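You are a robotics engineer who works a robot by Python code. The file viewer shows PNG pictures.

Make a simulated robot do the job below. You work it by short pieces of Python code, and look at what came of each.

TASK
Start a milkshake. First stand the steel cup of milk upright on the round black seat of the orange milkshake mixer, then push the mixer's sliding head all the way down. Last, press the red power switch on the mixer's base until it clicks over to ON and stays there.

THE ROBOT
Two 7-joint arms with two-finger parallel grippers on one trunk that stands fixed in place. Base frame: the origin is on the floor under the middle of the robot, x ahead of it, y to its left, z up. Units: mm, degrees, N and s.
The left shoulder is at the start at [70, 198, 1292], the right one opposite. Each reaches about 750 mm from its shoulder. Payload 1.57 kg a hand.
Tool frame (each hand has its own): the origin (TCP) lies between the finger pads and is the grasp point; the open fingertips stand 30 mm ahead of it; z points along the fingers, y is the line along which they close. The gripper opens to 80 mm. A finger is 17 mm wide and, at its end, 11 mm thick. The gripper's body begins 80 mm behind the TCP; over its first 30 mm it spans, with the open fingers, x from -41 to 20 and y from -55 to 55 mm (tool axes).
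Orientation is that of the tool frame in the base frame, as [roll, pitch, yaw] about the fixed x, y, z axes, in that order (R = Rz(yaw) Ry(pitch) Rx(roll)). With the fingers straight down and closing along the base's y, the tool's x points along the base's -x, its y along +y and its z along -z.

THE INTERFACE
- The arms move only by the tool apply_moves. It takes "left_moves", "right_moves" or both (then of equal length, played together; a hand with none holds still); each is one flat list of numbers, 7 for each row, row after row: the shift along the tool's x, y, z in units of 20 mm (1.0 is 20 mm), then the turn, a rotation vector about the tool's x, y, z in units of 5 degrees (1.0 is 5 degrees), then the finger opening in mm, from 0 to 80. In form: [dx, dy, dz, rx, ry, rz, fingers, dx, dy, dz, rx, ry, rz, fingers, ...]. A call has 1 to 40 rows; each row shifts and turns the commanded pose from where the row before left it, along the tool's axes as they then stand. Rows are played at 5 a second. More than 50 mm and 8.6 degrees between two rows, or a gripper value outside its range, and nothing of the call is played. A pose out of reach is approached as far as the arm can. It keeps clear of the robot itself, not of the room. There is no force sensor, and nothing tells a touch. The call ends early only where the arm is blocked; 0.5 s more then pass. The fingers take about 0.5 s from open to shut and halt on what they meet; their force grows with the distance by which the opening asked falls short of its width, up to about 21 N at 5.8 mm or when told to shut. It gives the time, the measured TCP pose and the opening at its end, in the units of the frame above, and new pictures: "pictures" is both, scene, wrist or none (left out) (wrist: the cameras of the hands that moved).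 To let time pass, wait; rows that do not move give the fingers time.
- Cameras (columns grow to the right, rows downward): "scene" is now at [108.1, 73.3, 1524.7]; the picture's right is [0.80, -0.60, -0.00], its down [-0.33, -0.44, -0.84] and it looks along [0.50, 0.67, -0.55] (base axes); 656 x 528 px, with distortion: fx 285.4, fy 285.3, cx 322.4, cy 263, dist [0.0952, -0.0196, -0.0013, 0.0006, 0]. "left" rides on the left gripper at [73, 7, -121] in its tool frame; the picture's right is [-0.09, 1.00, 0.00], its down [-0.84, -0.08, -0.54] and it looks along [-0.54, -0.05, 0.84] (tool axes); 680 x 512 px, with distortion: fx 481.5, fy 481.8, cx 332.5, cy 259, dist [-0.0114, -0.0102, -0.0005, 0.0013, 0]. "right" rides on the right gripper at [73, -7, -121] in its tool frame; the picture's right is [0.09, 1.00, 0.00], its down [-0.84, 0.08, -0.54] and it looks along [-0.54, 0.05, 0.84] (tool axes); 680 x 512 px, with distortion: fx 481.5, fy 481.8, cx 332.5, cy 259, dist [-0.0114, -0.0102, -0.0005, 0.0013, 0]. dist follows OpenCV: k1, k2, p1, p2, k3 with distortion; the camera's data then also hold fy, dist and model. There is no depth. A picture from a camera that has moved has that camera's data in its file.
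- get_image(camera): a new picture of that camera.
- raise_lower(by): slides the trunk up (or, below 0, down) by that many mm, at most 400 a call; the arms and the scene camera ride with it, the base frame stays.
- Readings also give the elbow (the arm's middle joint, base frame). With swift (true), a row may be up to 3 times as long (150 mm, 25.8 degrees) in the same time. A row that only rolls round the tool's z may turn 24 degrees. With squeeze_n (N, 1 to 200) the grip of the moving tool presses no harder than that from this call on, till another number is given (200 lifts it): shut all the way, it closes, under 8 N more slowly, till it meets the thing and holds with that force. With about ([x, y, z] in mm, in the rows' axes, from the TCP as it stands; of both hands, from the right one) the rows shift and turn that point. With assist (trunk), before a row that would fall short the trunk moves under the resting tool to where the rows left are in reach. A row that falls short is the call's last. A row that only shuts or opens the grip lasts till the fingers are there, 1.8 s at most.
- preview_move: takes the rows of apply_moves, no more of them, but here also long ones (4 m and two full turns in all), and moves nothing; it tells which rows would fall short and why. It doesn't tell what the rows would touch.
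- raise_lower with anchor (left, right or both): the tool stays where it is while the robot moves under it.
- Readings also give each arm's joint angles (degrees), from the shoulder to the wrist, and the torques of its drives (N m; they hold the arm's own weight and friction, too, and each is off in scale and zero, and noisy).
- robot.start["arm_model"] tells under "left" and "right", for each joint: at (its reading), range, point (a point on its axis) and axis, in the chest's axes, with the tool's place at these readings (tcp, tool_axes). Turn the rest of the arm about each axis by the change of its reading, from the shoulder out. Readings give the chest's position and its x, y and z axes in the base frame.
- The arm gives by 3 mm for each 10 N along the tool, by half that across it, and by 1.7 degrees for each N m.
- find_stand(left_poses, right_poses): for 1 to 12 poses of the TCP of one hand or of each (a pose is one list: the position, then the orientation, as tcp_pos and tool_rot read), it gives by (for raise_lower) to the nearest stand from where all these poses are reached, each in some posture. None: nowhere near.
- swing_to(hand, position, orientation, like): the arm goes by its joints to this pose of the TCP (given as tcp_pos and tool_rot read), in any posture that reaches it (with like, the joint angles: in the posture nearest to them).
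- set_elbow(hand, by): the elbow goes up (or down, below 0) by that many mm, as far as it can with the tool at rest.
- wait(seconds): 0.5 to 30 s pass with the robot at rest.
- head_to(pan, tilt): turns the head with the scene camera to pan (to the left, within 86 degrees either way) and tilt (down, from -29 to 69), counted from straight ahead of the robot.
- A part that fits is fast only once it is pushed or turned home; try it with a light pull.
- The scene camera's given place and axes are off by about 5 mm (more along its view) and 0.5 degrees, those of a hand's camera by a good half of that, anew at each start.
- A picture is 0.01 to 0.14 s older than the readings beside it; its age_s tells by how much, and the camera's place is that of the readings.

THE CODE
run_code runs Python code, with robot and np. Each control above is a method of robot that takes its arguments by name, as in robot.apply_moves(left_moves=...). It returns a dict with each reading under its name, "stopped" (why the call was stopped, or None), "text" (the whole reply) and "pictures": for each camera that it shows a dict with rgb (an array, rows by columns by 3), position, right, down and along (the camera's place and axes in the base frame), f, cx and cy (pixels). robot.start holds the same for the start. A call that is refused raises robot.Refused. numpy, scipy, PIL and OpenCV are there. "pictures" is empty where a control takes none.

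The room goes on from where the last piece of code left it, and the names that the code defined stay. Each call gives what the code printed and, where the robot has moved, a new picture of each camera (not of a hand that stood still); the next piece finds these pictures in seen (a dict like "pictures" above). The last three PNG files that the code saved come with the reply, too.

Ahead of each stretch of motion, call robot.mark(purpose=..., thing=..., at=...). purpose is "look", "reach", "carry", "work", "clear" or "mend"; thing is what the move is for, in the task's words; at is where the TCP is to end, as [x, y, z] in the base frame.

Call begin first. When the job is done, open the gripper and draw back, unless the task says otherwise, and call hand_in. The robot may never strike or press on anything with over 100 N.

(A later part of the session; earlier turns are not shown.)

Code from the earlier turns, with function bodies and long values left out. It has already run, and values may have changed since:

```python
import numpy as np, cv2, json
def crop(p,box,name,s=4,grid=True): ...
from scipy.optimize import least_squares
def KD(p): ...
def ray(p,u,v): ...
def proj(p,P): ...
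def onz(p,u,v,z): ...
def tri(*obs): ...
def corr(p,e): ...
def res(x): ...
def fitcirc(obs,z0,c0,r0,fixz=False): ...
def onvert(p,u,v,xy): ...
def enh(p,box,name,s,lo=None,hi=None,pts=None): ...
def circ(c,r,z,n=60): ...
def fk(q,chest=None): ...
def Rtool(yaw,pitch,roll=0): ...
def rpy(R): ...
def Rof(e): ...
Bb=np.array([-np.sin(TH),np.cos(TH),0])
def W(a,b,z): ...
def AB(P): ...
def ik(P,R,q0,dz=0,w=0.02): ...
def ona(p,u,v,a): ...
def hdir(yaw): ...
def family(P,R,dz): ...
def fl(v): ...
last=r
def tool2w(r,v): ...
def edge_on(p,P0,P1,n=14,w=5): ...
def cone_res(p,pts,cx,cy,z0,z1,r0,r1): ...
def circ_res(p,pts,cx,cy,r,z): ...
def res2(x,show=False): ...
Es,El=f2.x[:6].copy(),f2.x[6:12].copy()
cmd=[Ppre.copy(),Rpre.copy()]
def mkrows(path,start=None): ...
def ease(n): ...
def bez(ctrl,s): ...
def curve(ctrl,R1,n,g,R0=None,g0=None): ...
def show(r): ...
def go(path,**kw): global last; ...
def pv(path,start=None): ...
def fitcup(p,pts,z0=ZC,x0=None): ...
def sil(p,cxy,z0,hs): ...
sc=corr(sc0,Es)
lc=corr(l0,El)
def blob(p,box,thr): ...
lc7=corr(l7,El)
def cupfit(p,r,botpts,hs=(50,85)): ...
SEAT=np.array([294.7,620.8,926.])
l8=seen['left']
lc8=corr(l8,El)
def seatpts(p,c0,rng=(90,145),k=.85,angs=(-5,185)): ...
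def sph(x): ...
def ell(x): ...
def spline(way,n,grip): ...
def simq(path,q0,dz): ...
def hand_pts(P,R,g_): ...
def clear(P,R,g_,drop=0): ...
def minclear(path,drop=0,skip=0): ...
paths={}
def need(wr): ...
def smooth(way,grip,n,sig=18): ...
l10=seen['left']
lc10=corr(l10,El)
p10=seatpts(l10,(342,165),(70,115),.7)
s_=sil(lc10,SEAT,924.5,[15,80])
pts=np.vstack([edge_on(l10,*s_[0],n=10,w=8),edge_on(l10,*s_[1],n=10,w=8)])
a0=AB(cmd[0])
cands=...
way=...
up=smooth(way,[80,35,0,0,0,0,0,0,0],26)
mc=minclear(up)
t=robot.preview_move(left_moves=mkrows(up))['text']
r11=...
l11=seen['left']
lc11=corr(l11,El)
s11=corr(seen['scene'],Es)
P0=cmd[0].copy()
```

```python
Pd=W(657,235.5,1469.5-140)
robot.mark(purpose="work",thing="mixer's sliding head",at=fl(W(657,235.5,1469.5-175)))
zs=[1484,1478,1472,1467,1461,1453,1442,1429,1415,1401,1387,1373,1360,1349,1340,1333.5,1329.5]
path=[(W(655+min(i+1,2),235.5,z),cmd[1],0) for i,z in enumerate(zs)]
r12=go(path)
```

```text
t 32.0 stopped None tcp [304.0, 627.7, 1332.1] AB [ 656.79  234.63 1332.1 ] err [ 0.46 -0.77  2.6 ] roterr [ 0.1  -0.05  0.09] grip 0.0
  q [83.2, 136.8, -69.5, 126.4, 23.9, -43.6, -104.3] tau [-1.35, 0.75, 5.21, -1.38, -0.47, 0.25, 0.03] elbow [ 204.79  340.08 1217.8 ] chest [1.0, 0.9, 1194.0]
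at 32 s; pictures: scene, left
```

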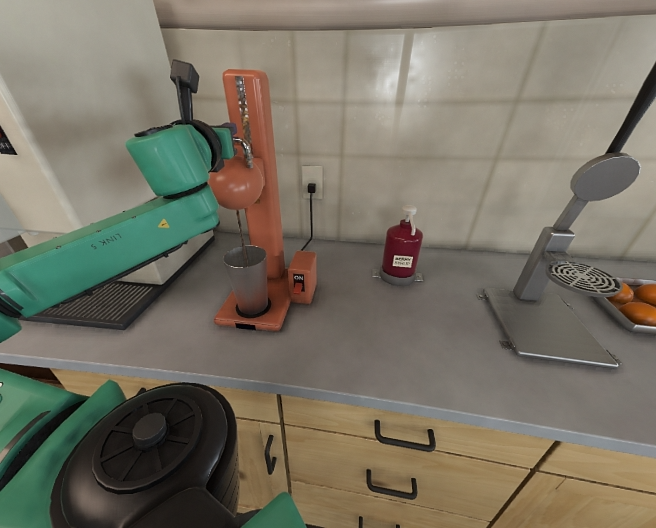

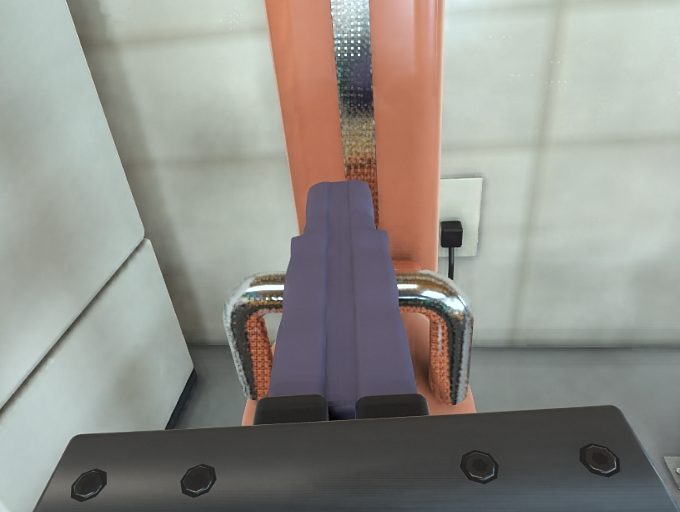

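```python
robot.mark(purpose="work",thing="mixer's sliding head",at=fl(W(657,235.5,1469.5-175)))
for i in range(5):
    z0=last['left_tcp_pos'][2]
    r=go([(cmd[0]-[0,0,d],cmd[1],0) for d in (4,9,12)])
    if r['stopped'] or r['left_tcp_pos'][2]-cmd[0][2]>6: break
r13=r
```

```text
t 32.9 stopped None tcp [304.0, 625.8, 1319.6] AB [ 655.46  233.28 1319.6 ] err [ 0.46 -2.67  2.1 ] roterr [-0.1   0.02  0.2 ] grip 0.0
  q [84.9, 137.4, -73.2, 127.3, 20.0, -42.9, -102.2] tau [-1.59, 0.2, 4.02, -0.68, -0.21, 0.19, 0.04] elbow [ 203.35  343.04 1212.6 ] chest [0.8, -0.1, 1193.5]
t 33.9 stopped None tcp [303.5, 626.2, 1307.5] AB [ 655.38  233.91 1307.5 ] err [-0.04 -2.27  2.  ] roterr [ 0.2  -0.01  0.2 ] grip 0.0
  q [87.8, 137.4, -77.1, 128.0, 17.0, -43.0, -101.8] tau [-1.5, 0.31, 4.06, -0.59, -0.2, 0.19, 0.04] elbow [ 201.61  340.12 1205.2 ] chest [0.3, -1.9, 1194.6]
t 34.9 stopped None tcp [302.7, 627.8, 1298.4] AB [ 655.93  235.61 1298.4 ] err [-0.84 -0.67  4.9 ] roterr [-0.    0.43  0.26] grip 0.0
  q [89.0, 137.8, -79.9, 128.0, 13.7, -42.1, -100.2] tau [-4.35, 0.31, 0.18, 0.74, 1.31, -0.27, -0.02] elbow [ 204.75  344.04 1198.  ] chest [1.6, -1.7, 1195.3]
t 36.0 stopped stopped in row 3 (left hand): the arm was blocked; the commanded pose is now the measured one tcp [303.5, 628.3, 1298.7] AB [ 656.85  235.41 1298.7 ] err [-0.04 -0.17 17.2 ] roterr [0.1  1.25 0.36] grip 0.5
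  q [89.2, 137.7, -80.2, 127.8, 11.9, -41.7, -99.3] tau [-2.09, 0.62, 4.18, -1.21, -0.23, -0.18, -0.01] elbow [ 205.19  342.63 1198.7 ] chest [0.6, 1.4, 1193.6]
time: 36.0
left_tcp_pos: [303.5, 628.3, 1298.7]
left_tool_rot: [-16.1, -88.7, -112.8]
left_gripper_width: 0.5
left_joint angles: [89.2, 137.7, -80.2, 127.8, 11.9, -41.7, -99.3]
left_joint torques: [-2.09, 0.62, 4.18, -1.21, -0.23, -0.18, -0.01]
left_elbow: [-93.8, 388.2, 1198.7]
right_tcp_pos: [457.9, -339.1, 1241.6]
right_tool_rot: [-179.8, -0.1, 179.9]
right_gripper_width: 80.1
right_joint angles: [-26.4, 137.0, 43.4, 75.7, 129.2, -104.9, 19.3]
right_joint torques: [11.92, 4.45, 5.5, -3.84, -0.84, -0.09, -0.01]
right_elbow: [173.4, -357.5, 1357.6]
left joints allow a turn about the tool's z of: [100.0, -320.0]
trunk travel left (down, up): [-765.0, 175.0]
chest position: [0.6, 1.4, 1193.6]
chest axes: [[1.0, 0.0001, -0.001], [-0.0001, 1.0, -0.0008], [0.001, 0.0008, 1.0]]
head pan, tilt: [53.1, 33.0]
stopped in row 3 (left hand): the arm was blocked; the commanded pose is now the measured one
at 36 s; pictures: scene, left
```

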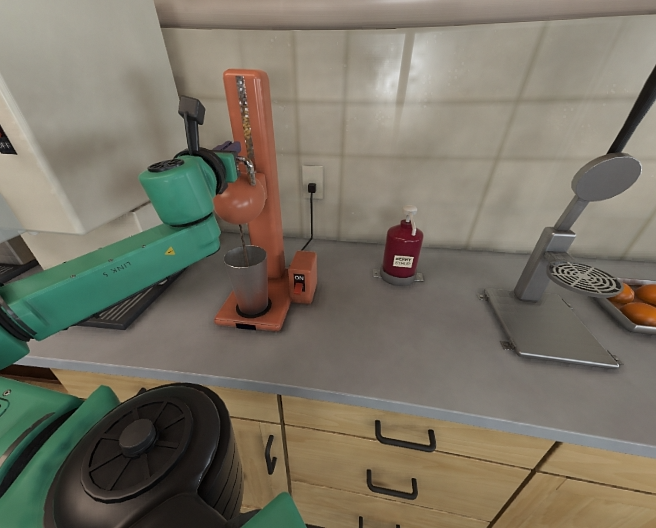

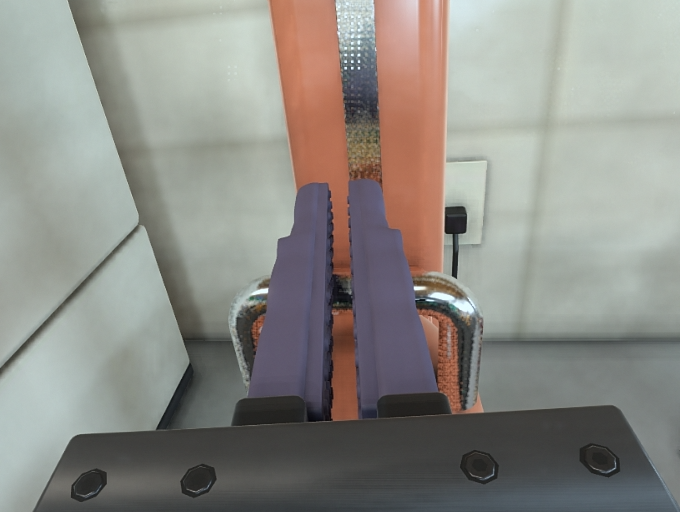

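```python
cmd[0]=np.array(r13['left_tcp_pos']); cmd[1]=Rof(r13['left_tool_rot'])
for n,o in {'labBL':[(lc7,584.5,179.5),(lc8,610.5,149.5),(lc10,544.5,55)],
 'tip top L':[(lc7,637,200),(lc8,677,167),(lc10,582.5,51.5),(lc,641.5,76.5)],
 'tip bot L':[(lc7,629,207),(lc8,664,175),(lc10,576.5,62)],
 'tip top R':[(lc10,623.5,50.5),(lc,628.7,88),(sc,301.2,321.5)],
 'root top L':[(lc7,633,124),(lc8,667,81.5),(lc,658.5,93.7)],
 'root bot L':[(lc7,622.5,134),(lc8,655.5,93.5)]}.items():
    X,e=tri(*o); print(n,AB(X),e)
def onb(p,u,v,b):
    o,d=ray(p,u,v); return AB(o+d*(b-o@Bb)/(d@Bb))
for b in (133,134.5,136): print(b,onb(lc7,637,200,b),onb(lc7,629,207,b),onb(lc7,633,124,b),onb(lc7,622.5,134,b),onb(lc10,582.5,51.5,b),onb(lc10,576.5,62,b))
print(ona(lc7,642.5,50.5,699),ona(lc7,584.5,179.5,699))
```

```text
labBL [695.23 140.59 946.46] [0.6, 0.8, 0.5]
tip top L [666.36 134.22 964.08] [1.5, 0.5, 1.1, 1.9]
tip bot L [669.93 134.22 957.86] [0.5, 0.8, 0.6]
tip top R [666.88 116.48 964.37] [1.4, 2.2, 1.3]
root top L [692.66 134.04 975.34] [1.2, 0.3, 1.3]
root bot L [701.55 131.32 964.92] [0.4, 0.4]
133 [670.63 133.   961.32] [672.52 133.   955.63] [695.76 133.   974.4 ] [699.23 133.   967.04] [669.47 133.   963.46] [672.17 133.   957.02]
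134.5 [668.4  134.5  963.64] [670.26 134.5  958.05] [693.09 134.5  976.49] [696.5  134.5  969.26] [665.48 134.5  965.8 ] [668.13 134.5  959.49]
136 [666.18 136.   965.96] [668.   136.   960.47] [690.42 136.   978.58] [693.77 136.   971.48] [661.49 136.   968.14] [664.08 136.   961.96]
[ 699.    139.55 1001.04] [699.   139.24 943.47]
at 36 s; pictures: none, as the robot has not moved
```

```python
Pc=W(653,222,1322)
robot.mark(purpose="clear",thing="mixer's sliding head",at=fl(Pc))
r14=go(curve([cmd[0],cmd[0]+[0,0,20],Pc],Rtool(51,0),4,0))
```

```text
t 37.1 stopped None tcp [310.5, 618.7, 1320.3] AB [ 655.12  223.66 1320.3 ] err [ 0.35  2.66 -1.7 ] roterr [-0.1 -0.   0. ] grip 0.1
  q [84.4, 136.4, -72.4, 128.7, 19.8, -45.5, -101.3] tau [-0.53, 0.4, 5.82, -1.23, -0.83, 0.29, 0.07] elbow [ 211.68  343.96 1215.8 ] chest [0.8, 1.3, 1195.1]
at 37 s; pictures: scene, right, left
```

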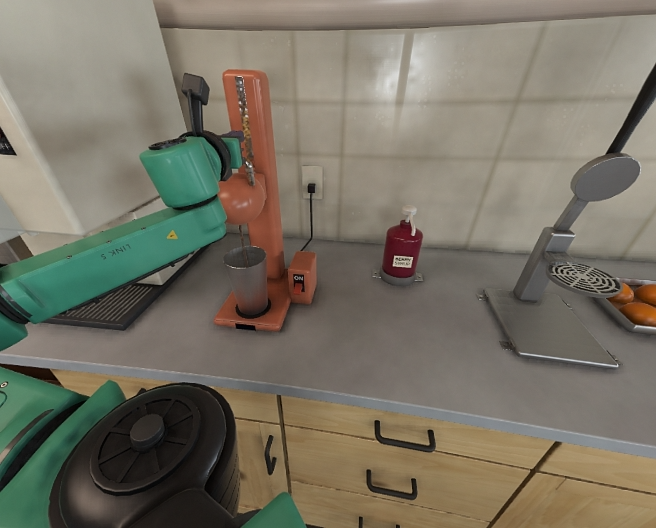

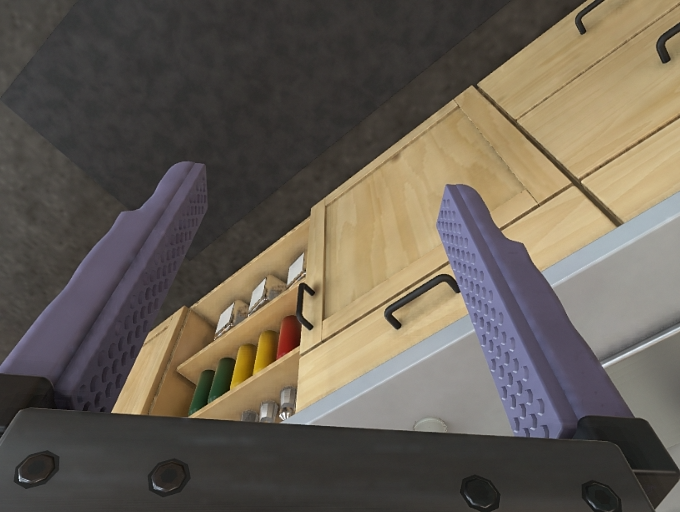

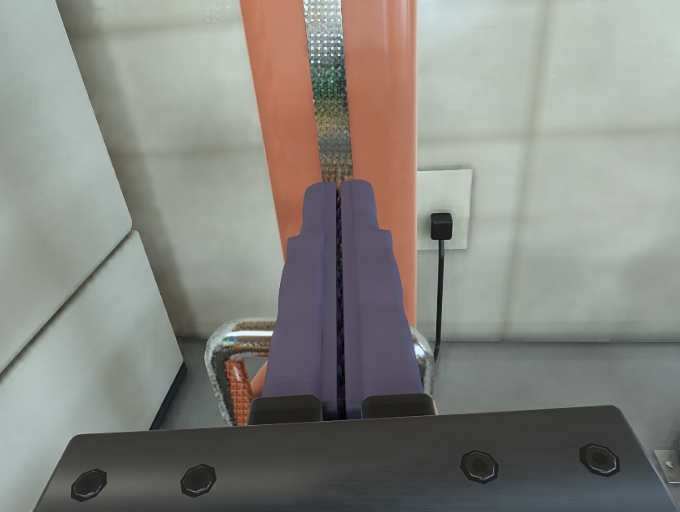

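```python
l14=seen['left']; lc14=corr(l14,El)
print('bar top edge now',ona(lc14,260,318.5,661),'before',ona(lc11,280,311,661))
a0=AB(cmd[0])
way=[[*a0,51,0],[648,160,1325,50,0],[645,138,1280,49,0],[645,132,1190,48,0],[640,127,1100,47,4],[620,125,1010,46,10],[612,125.3,948,46,12],[622,125.3,947,46,12]]
down=smooth(way,[0]*8,20,sig=14); print(minclear(down,171)); pv(down)
simq(down,r14['left_joint angles'],-100)
```

```text
bar top edge now [ 661.    254.37 1288.73] before [ 661.    258.75 1459.34]
{'cup': 46, 'spin': 78, 'head': 39, 'handle': 23, 'box': 9, 'base': 17, 'counter': 25}
every row is in reach
[ 653.  219. 1322.] [  84.  136.  -71.  129.   21.  -46. -102.] 0.0 elbow [ 211.  341. 1218.] wrist [ 444.  196. 1322.] 0
[ 652.  211. 1323.] [  83.  135.  -70.  130.   21.  -48. -101.] 0.0 elbow [ 214.  341. 1219.] wrist [ 443.  188. 1323.] 0
[ 651.  197. 1323.] [  83.  134.  -69.  131.   21.  -50. -100.] 0.0 elbow [ 221.  340. 1220.] wrist [ 442.  175. 1323.] 0
[ 649.  179. 1324.] [ 82. 131. -68. 132.  20. -54. -99.] 0.0 elbow [ 231.  338. 1222.] wrist [ 441.  158. 1324.] 0
[ 648.  160. 1317.] [ 81. 129. -69. 134.  18. -57. -97.] 0.0 elbow [ 241.  336. 1223.] wrist [ 439.  140. 1317.] 0
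[ 646.  146. 1296.] [ 81. 129. -73. 136.  13. -58. -93.] 0.0 elbow [ 244.  336. 1220.] wrist [ 437.  128. 1296.] 0
[ 645.  138. 1267.] [ 81. 129. -80. 137.   5. -58. -88.] 0.0 elbow [ 243.  336. 1217.] wrist [ 436.  122. 1267.] 0
[ 645.  135. 1234.] [ 81. 129. -88. 137.  -4. -57. -81.] 0.0 elbow [ 241.  337. 1213.] wrist [ 436.  120. 1234.] 0
[ 645.  133. 1199.] [ 81. 129. -96. 136. -14. -57. -75.] 0.0 elbow [ 242.  337. 1209.] wrist [ 435.  119. 1200.] 0
[ 644.  131. 1163.] [  80.  128. -102.  135.  -21.  -57.  -69.] 0.0 elbow [ 246.  336. 1207.] wrist [ 434.  119. 1168.] 0
[ 642.  129. 1128.] [  80.  126. -108.  133.  -26.  -58.  -64.] 0.0 elbow [ 252.  335. 1205.] wrist [ 432.  118. 1138.] 0
[ 638.  127. 1093.] [  79.  124. -113.  131.  -31.  -59.  -59.] 0.0 elbow [ 259.  333. 1203.] wrist [ 429.  118. 1110.] 0
[ 631.  126. 1061.] [  78.  122. -118.  130.  -34.  -60.  -56.] 0.0 elbow [ 266.  331. 1202.] wrist [ 423.  119. 1085.] 0
[ 625.  125. 1031.] [  77.  120. -122.  128.  -36.  -61.  -52.] 0.0 elbow [ 273.  329. 1200.] wrist [ 417.  119. 1063.] 0
[ 620.  125. 1005.] [  77.  118. -126.  126.  -38.  -63.  -48.] 0.0 elbow [ 283.  325. 1197.] wrist [ 413.  120. 1041.] 0
[616. 125. 981.] [  76.  114. -129.  123.  -40.  -65.  -45.] 0.0 elbow [ 294.  320. 1194.] wrist [ 410.  120. 1021.] 0
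[615. 125. 964.] [  76.  111. -132.  121.  -40.  -66.  -42.] 0.0 elbow [ 305.  316. 1190.] wrist [ 409.  120. 1006.] 0
[617. 125. 953.] [  76.  109. -133.  119.  -40.  -67.  -40.] 0.0 elbow [ 312.  312. 1188.] wrist [412. 120. 996.] 0
[620. 125. 949.] [  76.  108. -134.  117.  -40.  -67.  -40.] 0.0 elbow [ 316.  309. 1186.] wrist [415. 120. 992.] 0
[622. 125. 947.] [  76.  108. -134.  117.  -40.  -67.  -39.] 0.0 elbow [ 318.  308. 1186.] wrist [417. 120. 991.] 0
at 37 s; pictures: scene
```

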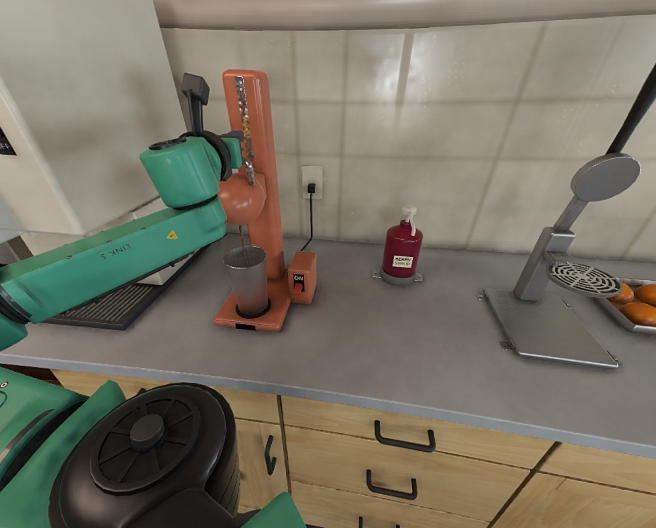

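```python
way[-2]=[613,125.3,955,46,12]; way[-1]=[620,125.3,946,46,12]
down=smooth(way,[0]*8,20,sig=14); print(minclear(down,171))
robot.mark(purpose="reach",thing="red power switch",at=fl(down[-1][0]))
r15=go(down)
```

```text
{'cup': 47, 'spin': 77, 'head': 39, 'handle': 23, 'box': 10, 'base': 17, 'counter': 24}
t 42.1 stopped None tcp [355.7, 526.3, 944.5] AB [622.59 126.07 944.5 ] err [ 1.31  2.37 -1.5 ] roterr [ 0.07  0.2  -0.25] grip 0.1
  q [65.8, 104.6, -126.8, 115.2, -39.2, -69.1, -34.2] tau [2.14, 3.58, 4.04, 0.79, -0.36, -0.56, -0.02] elbow [ 330.03  298.74 1195.4 ] chest [1.7, 1.2, 1198.0]
at 42 s; pictures: scene, left
```

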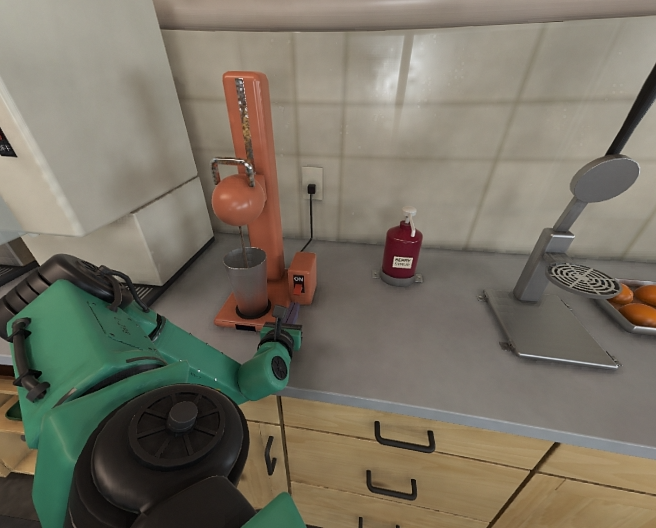

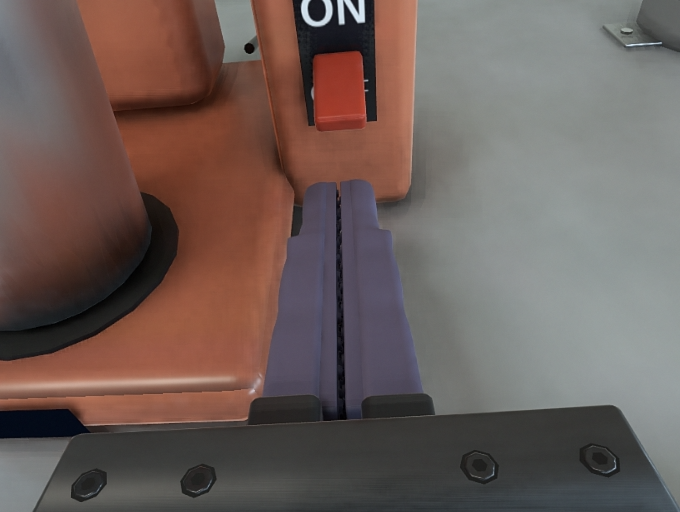

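```python
l15=seen['left']; lc15=corr(l15,El); crop(l15,(285,0,405,200),'a.png',5)
for n,o in {'labBL':[(lc7,584.5,179.5),(lc8,610.5,149.5),(lc10,544.5,55),(lc15,308.5,125.5)],
 'tip top L':[(lc7,637,200),(lc8,677,167),(lc10,582.5,51.5),(lc15,316,119)],
 'tip bot L':[(lc7,629,207),(lc8,664,175),(lc10,576.5,62),(lc15,317.5,130.5)],
 'tip bot R':[(lc10,616,61),(lc15,365,127.5)],
 'root top L':[(lc7,633,124),(lc8,667,81.5),(lc15,314,54.5)]}.items():
    X,e=tri(*o); print(n,AB(X),e)
print('fingertip top',AB(tool2w(r15,[8,0,29.6])))
```

```text
labBL [695.07 140.66 946.56] [0.6, 0.8, 0.5, 0.1]
tip top L [666.64 134.64 964.59] [0.9, 1.0, 0.8, 0.1]
tip bot L [669.03 134.77 958.68] [0.6, 0.8, 0.7, 0.2]
tip bot R [669.36 118.07 958.69] [0.2, 0.2]
root top L [692.17 134.9  976.36] [0.7, 0.6, 0.1]
fingertip top [[653.19 126.94 946.28]]
at 42 s; pictures: a.png
```

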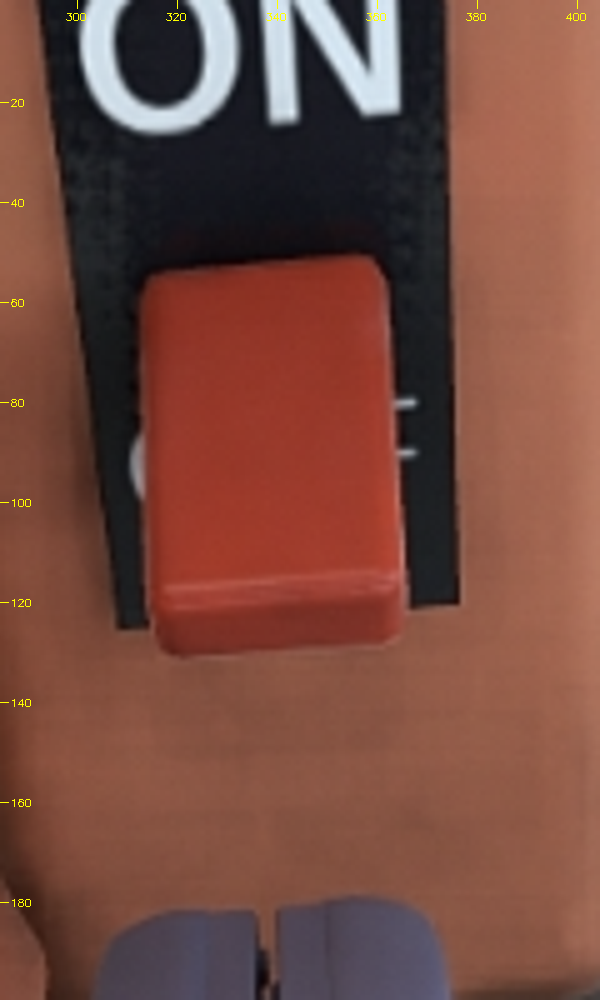

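```python
pts=[(625,946),(634,946.3),(643,947),(647,950),(647,955),(645.8,961),(645.2,967),(645.3,972.5),(645.6,976),(645.8,977.5)]
path=[(W(a,125.3,z),cmd[1],0) for a,z in pts]; print(minclear(path,171))
robot.mark(purpose="work",thing="red power switch",at=fl(path[-1][0]))
r16=go(path)
print('fingertip top',AB(tool2w(r16,[8,0,29.6])))
```

```text
{'cup': 52, 'spin': 81, 'head': 121, 'handle': 165, 'box': 0, 'base': 17, 'counter': 24}
t 44.3 stopped None tcp [373.2, 543.7, 976.0] AB [647.27 126.21 976.  ] err [ 0.41  1.68 -1.5 ] roterr [-0.02  0.   -0.17] grip 0.1
  q [67.0, 108.3, -120.2, 115.9, -35.4, -62.2, -40.0] tau [2.56, 4.09, 5.64, 0.9, -0.61, -0.66, 0.0] elbow [ 319.23  304.87 1204.6 ] chest [1.5, 1.3, 1198.0]
fingertip top [[677.87 127.03 977.67]]
at 45 s; pictures: scene, left
```

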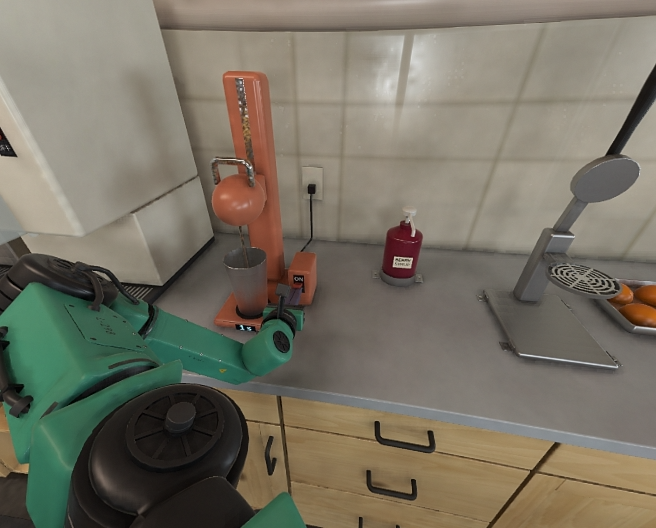

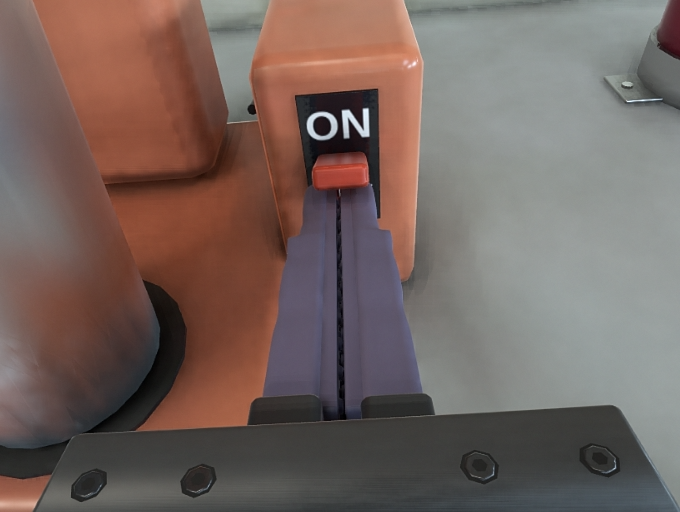

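```python
a0=AB(cmd[0])
way=[[*a0,46,12],[612,124,974,46,12],[585,100,980,42,13],[560,55,1000,35,15]]
out=smooth(way,[0,0,35,80],8,sig=8); out=[(P,R,0 if AB(P)[0]>612 else g_) for P,R,g_ in out]; print(minclear(out,171,skip=3))
t=robot.preview_move(left_moves=mkrows(out))['text']; print(t)
if t.startswith('every row'):
    robot.mark(purpose="clear",thing="red power switch",at=fl(out[-1][0]))
    r17=go(out)
    r18=robot.wait(seconds=1.5)
    scF=robot.get_image(camera='scene')['pictures']['scene']; crop(scF,(195,140,335,345),'a.png',5)
```

```text
{'cup': 70, 'spin': 98, 'head': 150, 'handle': 197, 'box': 40, 'base': 46, 'counter': 58}
every row is in reach
t 48.6 stopped None tcp [360.6, 434.2, 999.9] AB [561.53  56.95 999.9 ] err [-0.27  2.46 -0.1 ] roterr [ 0.09  0.   -0.1 ] grip 80.0
  q [61.5, 114.3, -118.7, 136.8, -41.2, -65.7, -48.0] tau [0.6, 3.18, 3.91, 2.25, -0.54, -0.57, -0.01] elbow [ 300.27  313.41 1219.9 ] chest [2.2, -0.3, 1195.3]
at 51 s; pictures: scene, left, a.png
```

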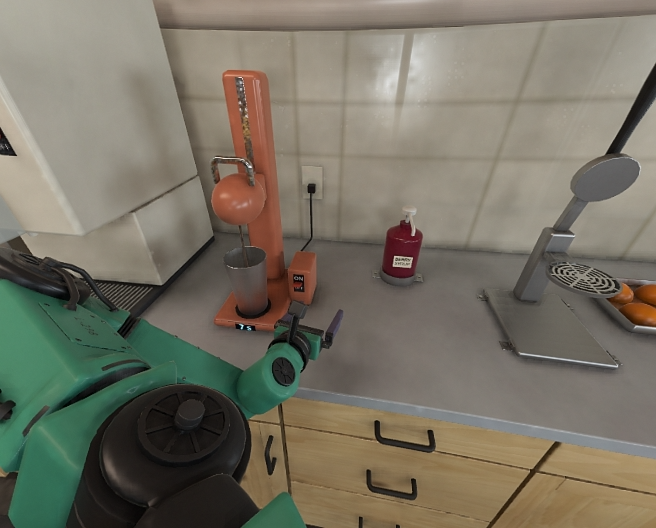

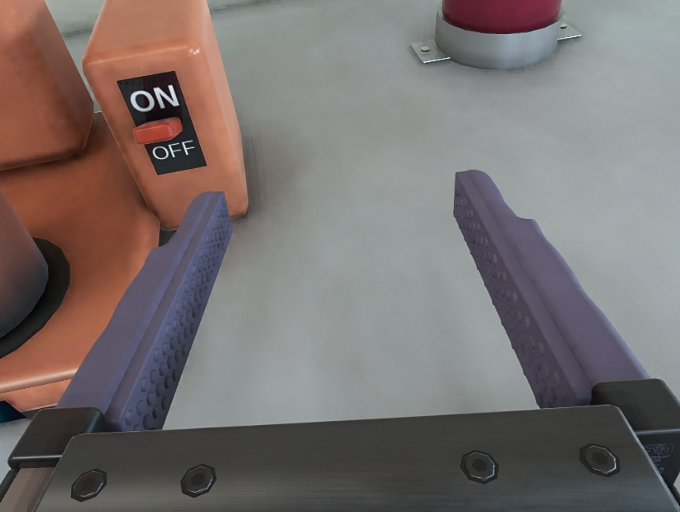

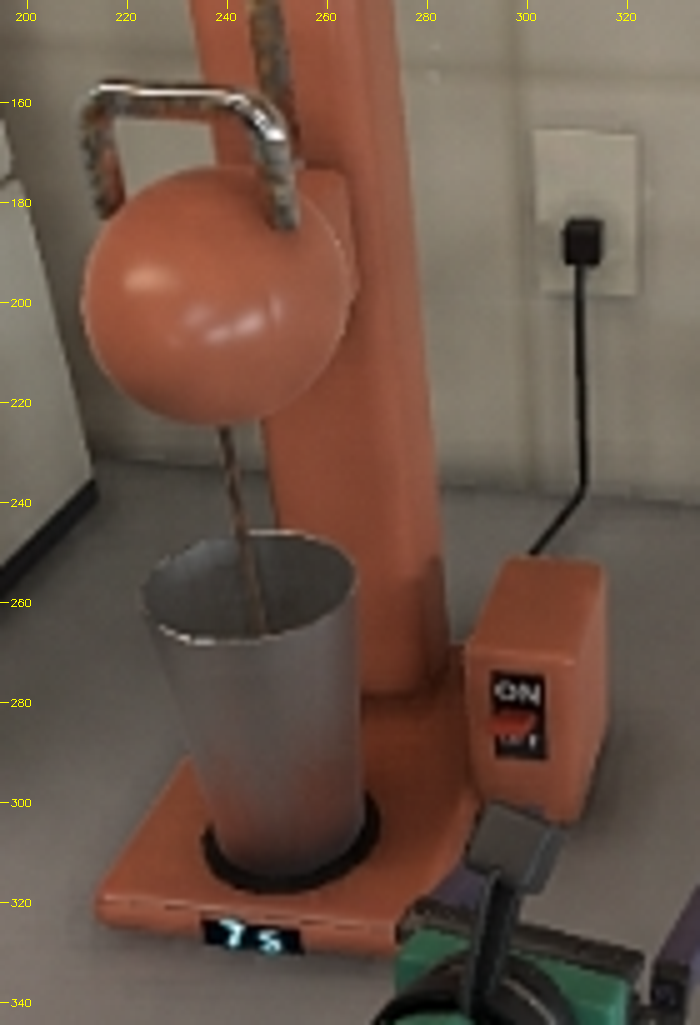

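Request:
hand_in()

```text
Handed in.
```

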